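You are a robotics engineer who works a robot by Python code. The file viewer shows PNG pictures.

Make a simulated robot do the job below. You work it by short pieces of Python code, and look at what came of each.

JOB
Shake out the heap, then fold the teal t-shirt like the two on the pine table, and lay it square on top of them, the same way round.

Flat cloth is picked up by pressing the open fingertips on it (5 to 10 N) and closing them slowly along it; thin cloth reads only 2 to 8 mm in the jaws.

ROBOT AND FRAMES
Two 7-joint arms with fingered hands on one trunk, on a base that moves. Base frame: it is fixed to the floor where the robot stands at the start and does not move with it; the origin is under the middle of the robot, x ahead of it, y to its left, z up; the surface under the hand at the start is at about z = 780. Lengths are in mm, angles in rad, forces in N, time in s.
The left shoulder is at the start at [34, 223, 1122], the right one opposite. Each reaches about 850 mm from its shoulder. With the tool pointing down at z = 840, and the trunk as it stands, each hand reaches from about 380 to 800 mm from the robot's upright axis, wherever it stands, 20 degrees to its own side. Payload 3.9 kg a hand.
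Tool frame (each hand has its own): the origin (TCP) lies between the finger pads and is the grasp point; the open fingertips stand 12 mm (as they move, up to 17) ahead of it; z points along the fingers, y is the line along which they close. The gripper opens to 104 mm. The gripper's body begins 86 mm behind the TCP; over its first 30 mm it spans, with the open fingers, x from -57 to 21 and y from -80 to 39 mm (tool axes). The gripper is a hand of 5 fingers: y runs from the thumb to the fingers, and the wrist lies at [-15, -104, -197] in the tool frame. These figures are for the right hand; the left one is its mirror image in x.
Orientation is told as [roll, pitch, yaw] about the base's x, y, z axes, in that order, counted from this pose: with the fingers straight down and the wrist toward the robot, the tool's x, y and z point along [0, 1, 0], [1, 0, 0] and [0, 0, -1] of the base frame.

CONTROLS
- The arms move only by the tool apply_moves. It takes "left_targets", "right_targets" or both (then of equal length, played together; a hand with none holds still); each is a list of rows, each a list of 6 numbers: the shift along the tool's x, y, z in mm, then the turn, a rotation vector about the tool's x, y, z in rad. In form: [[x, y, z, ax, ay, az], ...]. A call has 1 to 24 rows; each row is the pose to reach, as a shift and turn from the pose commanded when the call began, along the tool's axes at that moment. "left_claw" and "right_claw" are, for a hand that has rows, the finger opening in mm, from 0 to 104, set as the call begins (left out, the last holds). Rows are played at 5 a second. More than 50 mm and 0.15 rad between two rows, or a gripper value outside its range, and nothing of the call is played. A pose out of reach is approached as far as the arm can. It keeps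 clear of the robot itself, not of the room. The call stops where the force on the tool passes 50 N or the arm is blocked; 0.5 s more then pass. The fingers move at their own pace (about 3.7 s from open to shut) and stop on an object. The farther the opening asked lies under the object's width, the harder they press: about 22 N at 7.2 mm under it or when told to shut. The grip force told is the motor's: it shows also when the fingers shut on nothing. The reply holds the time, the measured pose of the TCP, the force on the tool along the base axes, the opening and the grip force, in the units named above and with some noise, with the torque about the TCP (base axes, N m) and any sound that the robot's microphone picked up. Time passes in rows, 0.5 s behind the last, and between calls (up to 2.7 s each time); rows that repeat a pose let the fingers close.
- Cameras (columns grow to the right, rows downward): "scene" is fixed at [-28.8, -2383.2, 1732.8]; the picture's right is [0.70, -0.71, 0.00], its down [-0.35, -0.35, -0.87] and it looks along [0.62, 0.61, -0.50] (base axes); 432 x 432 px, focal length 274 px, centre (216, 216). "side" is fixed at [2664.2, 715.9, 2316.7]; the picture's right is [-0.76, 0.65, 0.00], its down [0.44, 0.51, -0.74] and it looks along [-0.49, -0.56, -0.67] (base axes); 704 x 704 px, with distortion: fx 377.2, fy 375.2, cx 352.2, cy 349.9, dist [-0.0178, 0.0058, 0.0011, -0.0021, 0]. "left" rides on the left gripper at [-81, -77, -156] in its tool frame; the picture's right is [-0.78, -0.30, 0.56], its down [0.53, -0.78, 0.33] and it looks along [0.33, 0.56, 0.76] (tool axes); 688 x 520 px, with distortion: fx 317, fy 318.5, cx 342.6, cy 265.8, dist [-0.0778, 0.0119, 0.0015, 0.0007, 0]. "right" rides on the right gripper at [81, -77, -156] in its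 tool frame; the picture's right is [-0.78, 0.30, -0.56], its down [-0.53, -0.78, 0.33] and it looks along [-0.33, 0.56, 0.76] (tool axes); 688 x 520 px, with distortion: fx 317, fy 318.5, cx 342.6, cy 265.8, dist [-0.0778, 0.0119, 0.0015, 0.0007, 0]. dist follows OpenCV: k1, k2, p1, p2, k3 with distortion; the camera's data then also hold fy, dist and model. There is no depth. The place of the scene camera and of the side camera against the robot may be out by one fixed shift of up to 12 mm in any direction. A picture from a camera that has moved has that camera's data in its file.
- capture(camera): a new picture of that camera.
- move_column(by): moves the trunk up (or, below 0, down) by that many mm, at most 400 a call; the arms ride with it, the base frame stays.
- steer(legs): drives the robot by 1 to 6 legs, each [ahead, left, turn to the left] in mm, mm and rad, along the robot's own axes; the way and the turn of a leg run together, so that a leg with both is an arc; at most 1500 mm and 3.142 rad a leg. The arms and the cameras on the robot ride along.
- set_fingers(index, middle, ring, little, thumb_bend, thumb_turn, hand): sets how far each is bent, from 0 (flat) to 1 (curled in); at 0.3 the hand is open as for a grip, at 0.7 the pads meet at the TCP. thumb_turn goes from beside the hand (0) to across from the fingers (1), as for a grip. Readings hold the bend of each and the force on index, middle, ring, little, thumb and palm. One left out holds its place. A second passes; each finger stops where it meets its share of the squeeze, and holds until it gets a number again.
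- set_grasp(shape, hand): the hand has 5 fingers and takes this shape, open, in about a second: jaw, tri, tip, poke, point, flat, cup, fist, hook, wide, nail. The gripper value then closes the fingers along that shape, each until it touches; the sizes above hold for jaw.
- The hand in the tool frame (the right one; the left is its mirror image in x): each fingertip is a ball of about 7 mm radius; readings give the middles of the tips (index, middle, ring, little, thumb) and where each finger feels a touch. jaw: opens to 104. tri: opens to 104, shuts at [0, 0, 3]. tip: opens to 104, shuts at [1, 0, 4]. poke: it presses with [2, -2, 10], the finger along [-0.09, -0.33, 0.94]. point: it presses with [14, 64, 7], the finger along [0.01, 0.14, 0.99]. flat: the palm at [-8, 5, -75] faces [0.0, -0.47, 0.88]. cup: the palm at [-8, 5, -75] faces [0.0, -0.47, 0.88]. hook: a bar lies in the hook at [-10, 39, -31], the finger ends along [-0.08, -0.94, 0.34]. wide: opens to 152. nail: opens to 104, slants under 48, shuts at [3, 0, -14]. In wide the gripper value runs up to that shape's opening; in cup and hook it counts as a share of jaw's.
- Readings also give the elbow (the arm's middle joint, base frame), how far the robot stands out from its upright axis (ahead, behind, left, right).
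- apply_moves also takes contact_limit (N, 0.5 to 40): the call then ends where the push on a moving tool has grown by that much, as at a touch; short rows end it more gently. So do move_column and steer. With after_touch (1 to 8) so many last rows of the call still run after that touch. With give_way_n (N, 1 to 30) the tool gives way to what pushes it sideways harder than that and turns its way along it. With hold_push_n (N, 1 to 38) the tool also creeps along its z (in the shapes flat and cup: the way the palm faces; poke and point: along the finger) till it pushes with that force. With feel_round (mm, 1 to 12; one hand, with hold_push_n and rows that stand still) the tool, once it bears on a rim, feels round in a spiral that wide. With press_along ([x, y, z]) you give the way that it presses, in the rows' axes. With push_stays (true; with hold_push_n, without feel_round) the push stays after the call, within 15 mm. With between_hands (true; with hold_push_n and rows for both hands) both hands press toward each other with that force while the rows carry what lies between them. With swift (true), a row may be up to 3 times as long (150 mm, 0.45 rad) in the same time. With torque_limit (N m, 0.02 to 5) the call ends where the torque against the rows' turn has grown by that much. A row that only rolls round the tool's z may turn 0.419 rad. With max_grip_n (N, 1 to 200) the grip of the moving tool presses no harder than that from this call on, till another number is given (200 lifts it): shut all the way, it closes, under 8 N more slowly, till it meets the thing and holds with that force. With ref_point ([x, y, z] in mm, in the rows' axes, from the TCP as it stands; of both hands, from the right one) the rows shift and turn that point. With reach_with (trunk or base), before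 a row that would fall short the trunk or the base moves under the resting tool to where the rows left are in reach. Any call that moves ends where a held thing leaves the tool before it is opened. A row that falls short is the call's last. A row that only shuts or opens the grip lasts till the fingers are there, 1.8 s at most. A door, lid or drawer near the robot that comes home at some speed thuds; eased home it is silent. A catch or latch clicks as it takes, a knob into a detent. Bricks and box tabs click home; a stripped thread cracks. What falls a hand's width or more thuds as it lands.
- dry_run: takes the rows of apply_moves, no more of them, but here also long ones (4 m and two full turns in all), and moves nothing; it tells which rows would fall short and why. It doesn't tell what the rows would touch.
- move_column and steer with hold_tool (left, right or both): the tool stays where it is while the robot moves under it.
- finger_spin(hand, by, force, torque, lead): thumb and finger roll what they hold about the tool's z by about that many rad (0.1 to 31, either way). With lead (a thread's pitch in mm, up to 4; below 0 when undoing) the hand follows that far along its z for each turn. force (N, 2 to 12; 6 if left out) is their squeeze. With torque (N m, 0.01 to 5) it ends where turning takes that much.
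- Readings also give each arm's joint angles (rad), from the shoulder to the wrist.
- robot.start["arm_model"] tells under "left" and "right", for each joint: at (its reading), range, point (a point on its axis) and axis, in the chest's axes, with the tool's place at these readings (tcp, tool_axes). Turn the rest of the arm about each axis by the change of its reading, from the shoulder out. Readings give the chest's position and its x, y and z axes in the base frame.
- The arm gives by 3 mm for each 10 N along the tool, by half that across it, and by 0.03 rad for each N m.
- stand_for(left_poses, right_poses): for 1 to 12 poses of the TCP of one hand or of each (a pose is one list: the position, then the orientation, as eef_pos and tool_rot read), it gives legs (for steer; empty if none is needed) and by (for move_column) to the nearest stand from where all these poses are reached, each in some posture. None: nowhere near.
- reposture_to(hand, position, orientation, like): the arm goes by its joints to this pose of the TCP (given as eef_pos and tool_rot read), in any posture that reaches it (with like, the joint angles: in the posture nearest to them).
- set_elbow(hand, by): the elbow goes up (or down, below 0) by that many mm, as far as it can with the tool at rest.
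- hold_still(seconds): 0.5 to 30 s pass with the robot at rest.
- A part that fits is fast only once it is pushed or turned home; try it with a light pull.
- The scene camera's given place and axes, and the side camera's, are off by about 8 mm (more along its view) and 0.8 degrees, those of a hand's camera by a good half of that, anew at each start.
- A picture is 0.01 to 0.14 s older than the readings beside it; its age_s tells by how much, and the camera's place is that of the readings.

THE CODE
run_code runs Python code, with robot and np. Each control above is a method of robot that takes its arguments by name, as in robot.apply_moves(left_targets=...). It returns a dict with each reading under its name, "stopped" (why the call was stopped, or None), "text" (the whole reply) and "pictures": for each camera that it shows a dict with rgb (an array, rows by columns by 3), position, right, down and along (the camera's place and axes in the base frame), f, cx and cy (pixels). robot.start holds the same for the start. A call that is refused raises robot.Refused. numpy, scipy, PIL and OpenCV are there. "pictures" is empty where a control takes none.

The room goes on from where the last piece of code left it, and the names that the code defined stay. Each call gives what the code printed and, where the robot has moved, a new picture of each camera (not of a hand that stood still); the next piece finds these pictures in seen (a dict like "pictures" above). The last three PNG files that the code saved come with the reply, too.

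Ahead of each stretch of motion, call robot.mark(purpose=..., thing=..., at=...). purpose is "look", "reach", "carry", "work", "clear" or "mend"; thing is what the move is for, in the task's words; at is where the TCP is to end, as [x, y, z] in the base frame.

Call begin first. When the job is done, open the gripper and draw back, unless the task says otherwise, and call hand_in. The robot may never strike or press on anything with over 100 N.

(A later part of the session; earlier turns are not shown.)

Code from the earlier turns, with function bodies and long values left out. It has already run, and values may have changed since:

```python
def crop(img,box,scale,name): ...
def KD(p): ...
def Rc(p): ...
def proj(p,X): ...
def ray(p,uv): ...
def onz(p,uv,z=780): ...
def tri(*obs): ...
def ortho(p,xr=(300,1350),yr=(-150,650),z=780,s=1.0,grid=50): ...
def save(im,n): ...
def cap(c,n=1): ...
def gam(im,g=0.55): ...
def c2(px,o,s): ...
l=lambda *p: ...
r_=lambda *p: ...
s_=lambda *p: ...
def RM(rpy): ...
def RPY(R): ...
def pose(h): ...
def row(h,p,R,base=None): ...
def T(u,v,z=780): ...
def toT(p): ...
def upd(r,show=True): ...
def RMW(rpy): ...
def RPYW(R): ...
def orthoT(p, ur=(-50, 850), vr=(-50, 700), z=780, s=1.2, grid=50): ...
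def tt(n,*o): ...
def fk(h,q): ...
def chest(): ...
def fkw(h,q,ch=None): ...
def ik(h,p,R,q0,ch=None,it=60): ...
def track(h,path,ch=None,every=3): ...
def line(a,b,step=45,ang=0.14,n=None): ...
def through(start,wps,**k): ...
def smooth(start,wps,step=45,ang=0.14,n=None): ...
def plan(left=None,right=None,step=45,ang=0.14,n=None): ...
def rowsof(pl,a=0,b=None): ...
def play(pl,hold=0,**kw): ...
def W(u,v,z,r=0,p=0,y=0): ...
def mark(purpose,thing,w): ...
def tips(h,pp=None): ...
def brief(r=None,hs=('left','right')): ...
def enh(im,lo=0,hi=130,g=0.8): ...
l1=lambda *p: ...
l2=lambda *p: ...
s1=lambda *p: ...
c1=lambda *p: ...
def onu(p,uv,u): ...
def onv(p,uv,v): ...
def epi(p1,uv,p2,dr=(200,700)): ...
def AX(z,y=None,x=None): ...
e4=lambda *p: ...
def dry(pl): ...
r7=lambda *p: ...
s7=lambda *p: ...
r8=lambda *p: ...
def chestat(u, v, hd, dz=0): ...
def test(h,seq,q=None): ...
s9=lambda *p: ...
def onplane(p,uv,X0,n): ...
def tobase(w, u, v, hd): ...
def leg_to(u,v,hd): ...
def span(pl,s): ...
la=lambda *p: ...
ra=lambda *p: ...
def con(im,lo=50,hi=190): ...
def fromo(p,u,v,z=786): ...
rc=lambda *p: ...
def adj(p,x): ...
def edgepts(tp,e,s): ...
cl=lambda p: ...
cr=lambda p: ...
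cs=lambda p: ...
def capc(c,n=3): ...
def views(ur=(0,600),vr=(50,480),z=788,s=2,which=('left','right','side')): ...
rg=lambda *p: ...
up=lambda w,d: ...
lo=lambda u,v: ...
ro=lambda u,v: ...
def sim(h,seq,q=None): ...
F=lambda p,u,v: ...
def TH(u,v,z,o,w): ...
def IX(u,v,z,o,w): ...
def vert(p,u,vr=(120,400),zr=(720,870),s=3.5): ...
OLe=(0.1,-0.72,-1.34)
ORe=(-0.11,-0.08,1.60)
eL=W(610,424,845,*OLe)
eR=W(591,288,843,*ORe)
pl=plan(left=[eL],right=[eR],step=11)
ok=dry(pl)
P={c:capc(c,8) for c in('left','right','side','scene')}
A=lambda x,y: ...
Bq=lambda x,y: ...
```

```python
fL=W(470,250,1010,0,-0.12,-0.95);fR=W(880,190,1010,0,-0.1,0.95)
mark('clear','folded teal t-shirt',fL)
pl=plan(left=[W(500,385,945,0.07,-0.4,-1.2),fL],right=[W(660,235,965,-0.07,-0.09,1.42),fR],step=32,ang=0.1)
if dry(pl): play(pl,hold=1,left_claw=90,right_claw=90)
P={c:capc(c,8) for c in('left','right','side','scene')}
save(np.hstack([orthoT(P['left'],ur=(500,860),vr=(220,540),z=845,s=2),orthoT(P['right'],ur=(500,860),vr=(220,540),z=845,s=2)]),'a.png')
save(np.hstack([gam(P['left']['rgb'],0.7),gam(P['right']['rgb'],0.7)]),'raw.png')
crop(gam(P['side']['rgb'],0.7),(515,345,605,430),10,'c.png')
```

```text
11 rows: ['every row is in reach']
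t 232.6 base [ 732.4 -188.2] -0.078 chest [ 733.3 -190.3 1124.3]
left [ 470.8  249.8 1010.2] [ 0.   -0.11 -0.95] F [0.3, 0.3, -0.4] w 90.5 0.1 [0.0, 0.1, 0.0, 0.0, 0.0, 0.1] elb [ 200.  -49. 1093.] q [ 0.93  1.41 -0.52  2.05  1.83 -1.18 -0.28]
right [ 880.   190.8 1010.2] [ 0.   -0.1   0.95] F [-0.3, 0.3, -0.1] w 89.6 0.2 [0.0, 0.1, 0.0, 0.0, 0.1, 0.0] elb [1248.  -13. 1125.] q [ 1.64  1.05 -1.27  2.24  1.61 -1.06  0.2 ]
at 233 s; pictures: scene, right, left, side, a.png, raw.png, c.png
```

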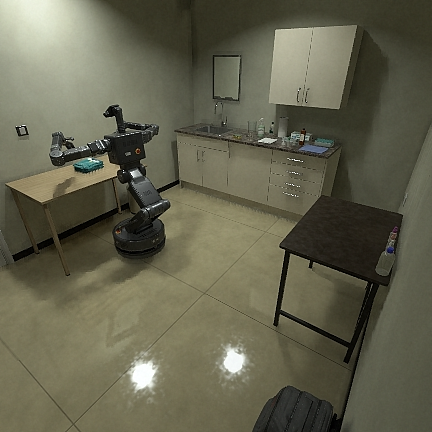

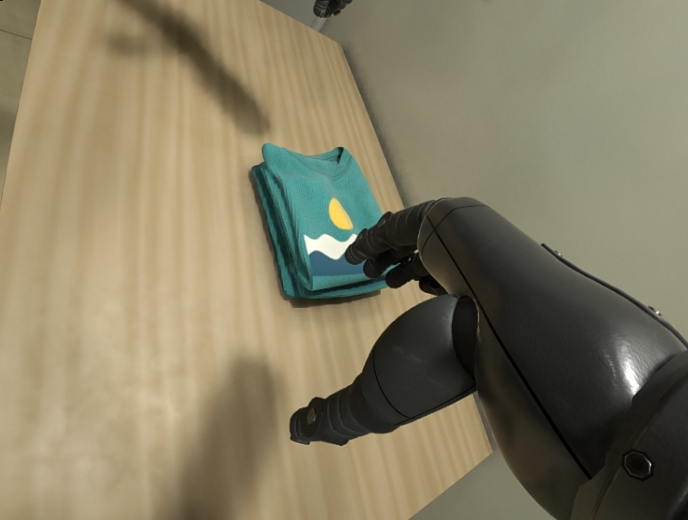

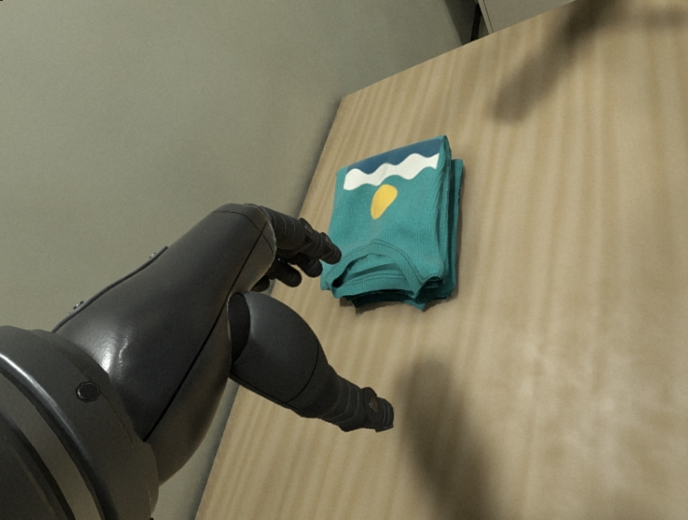

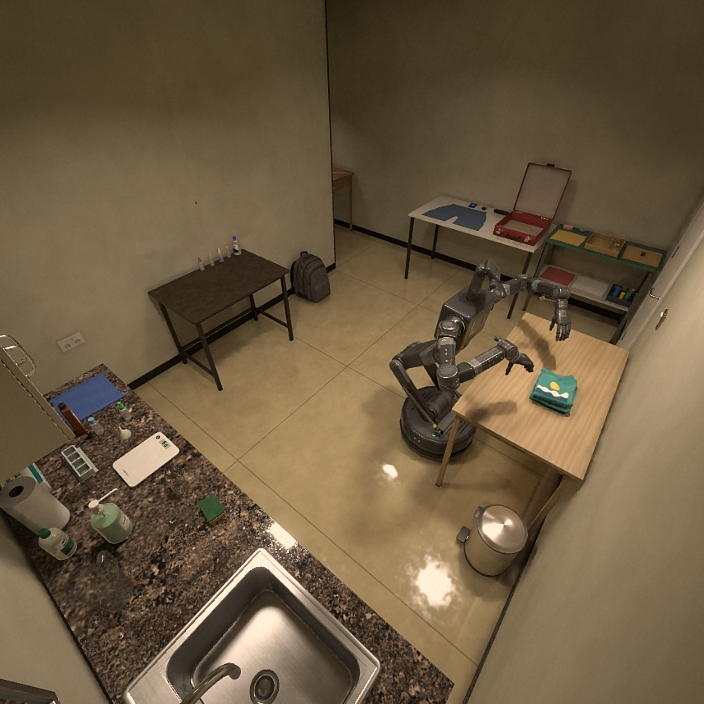

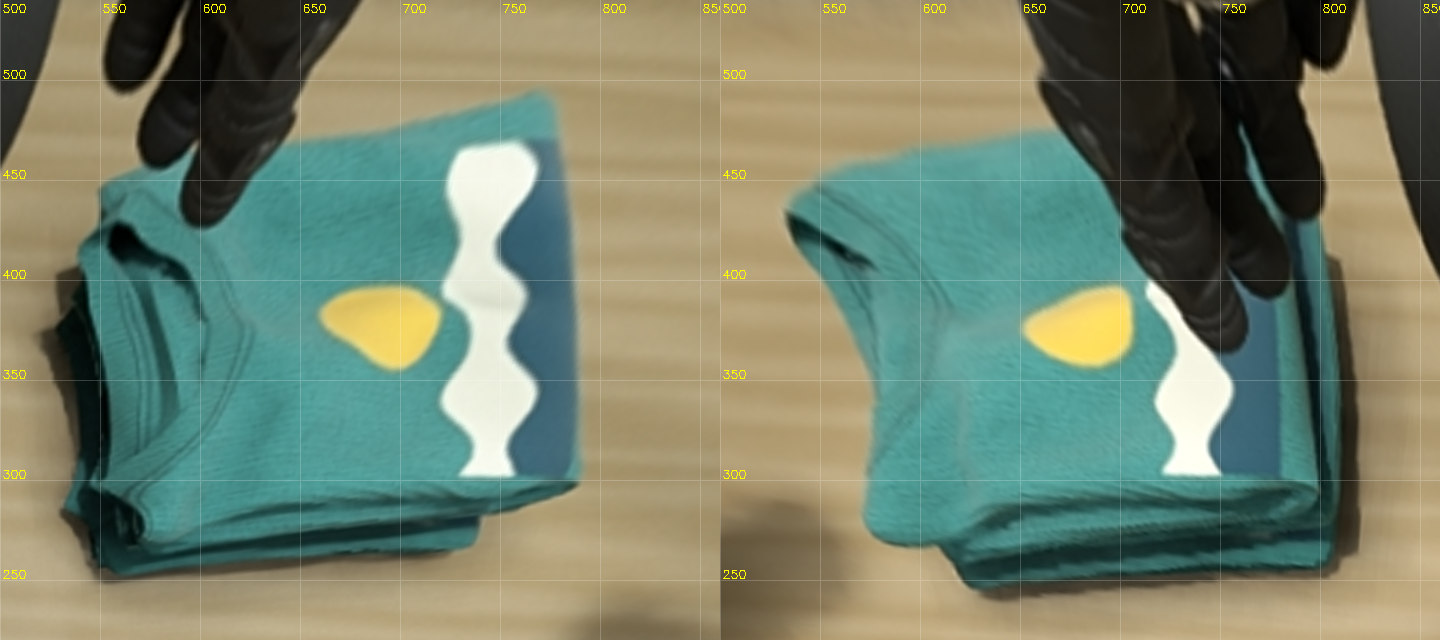

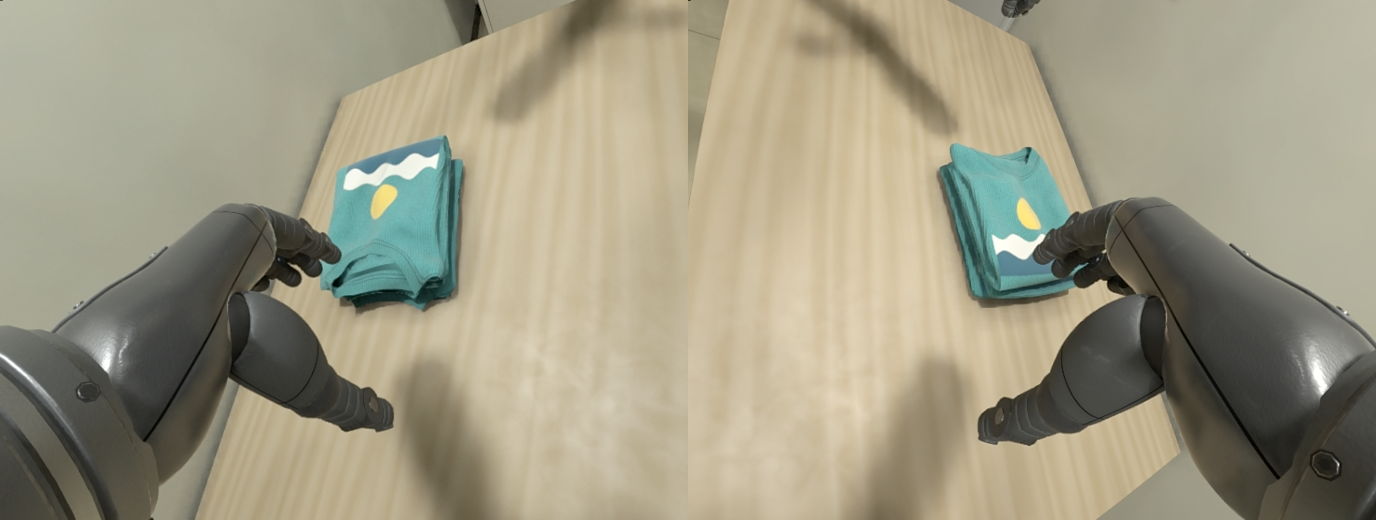

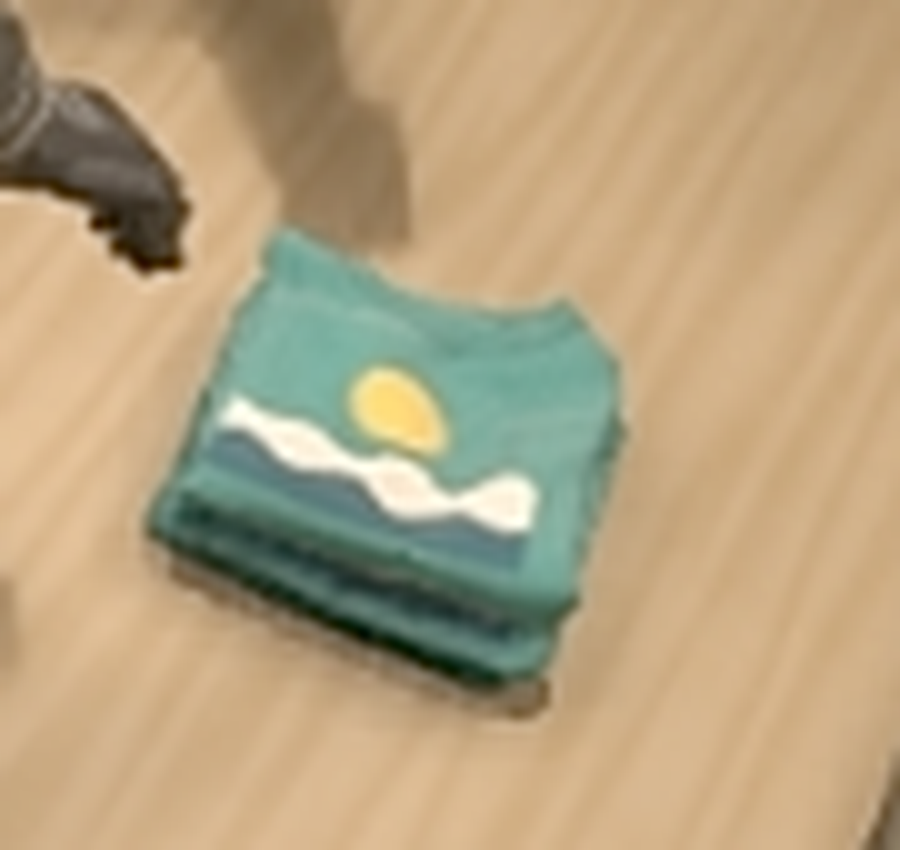

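Request:
hand_in()

```text
Handed in.
```

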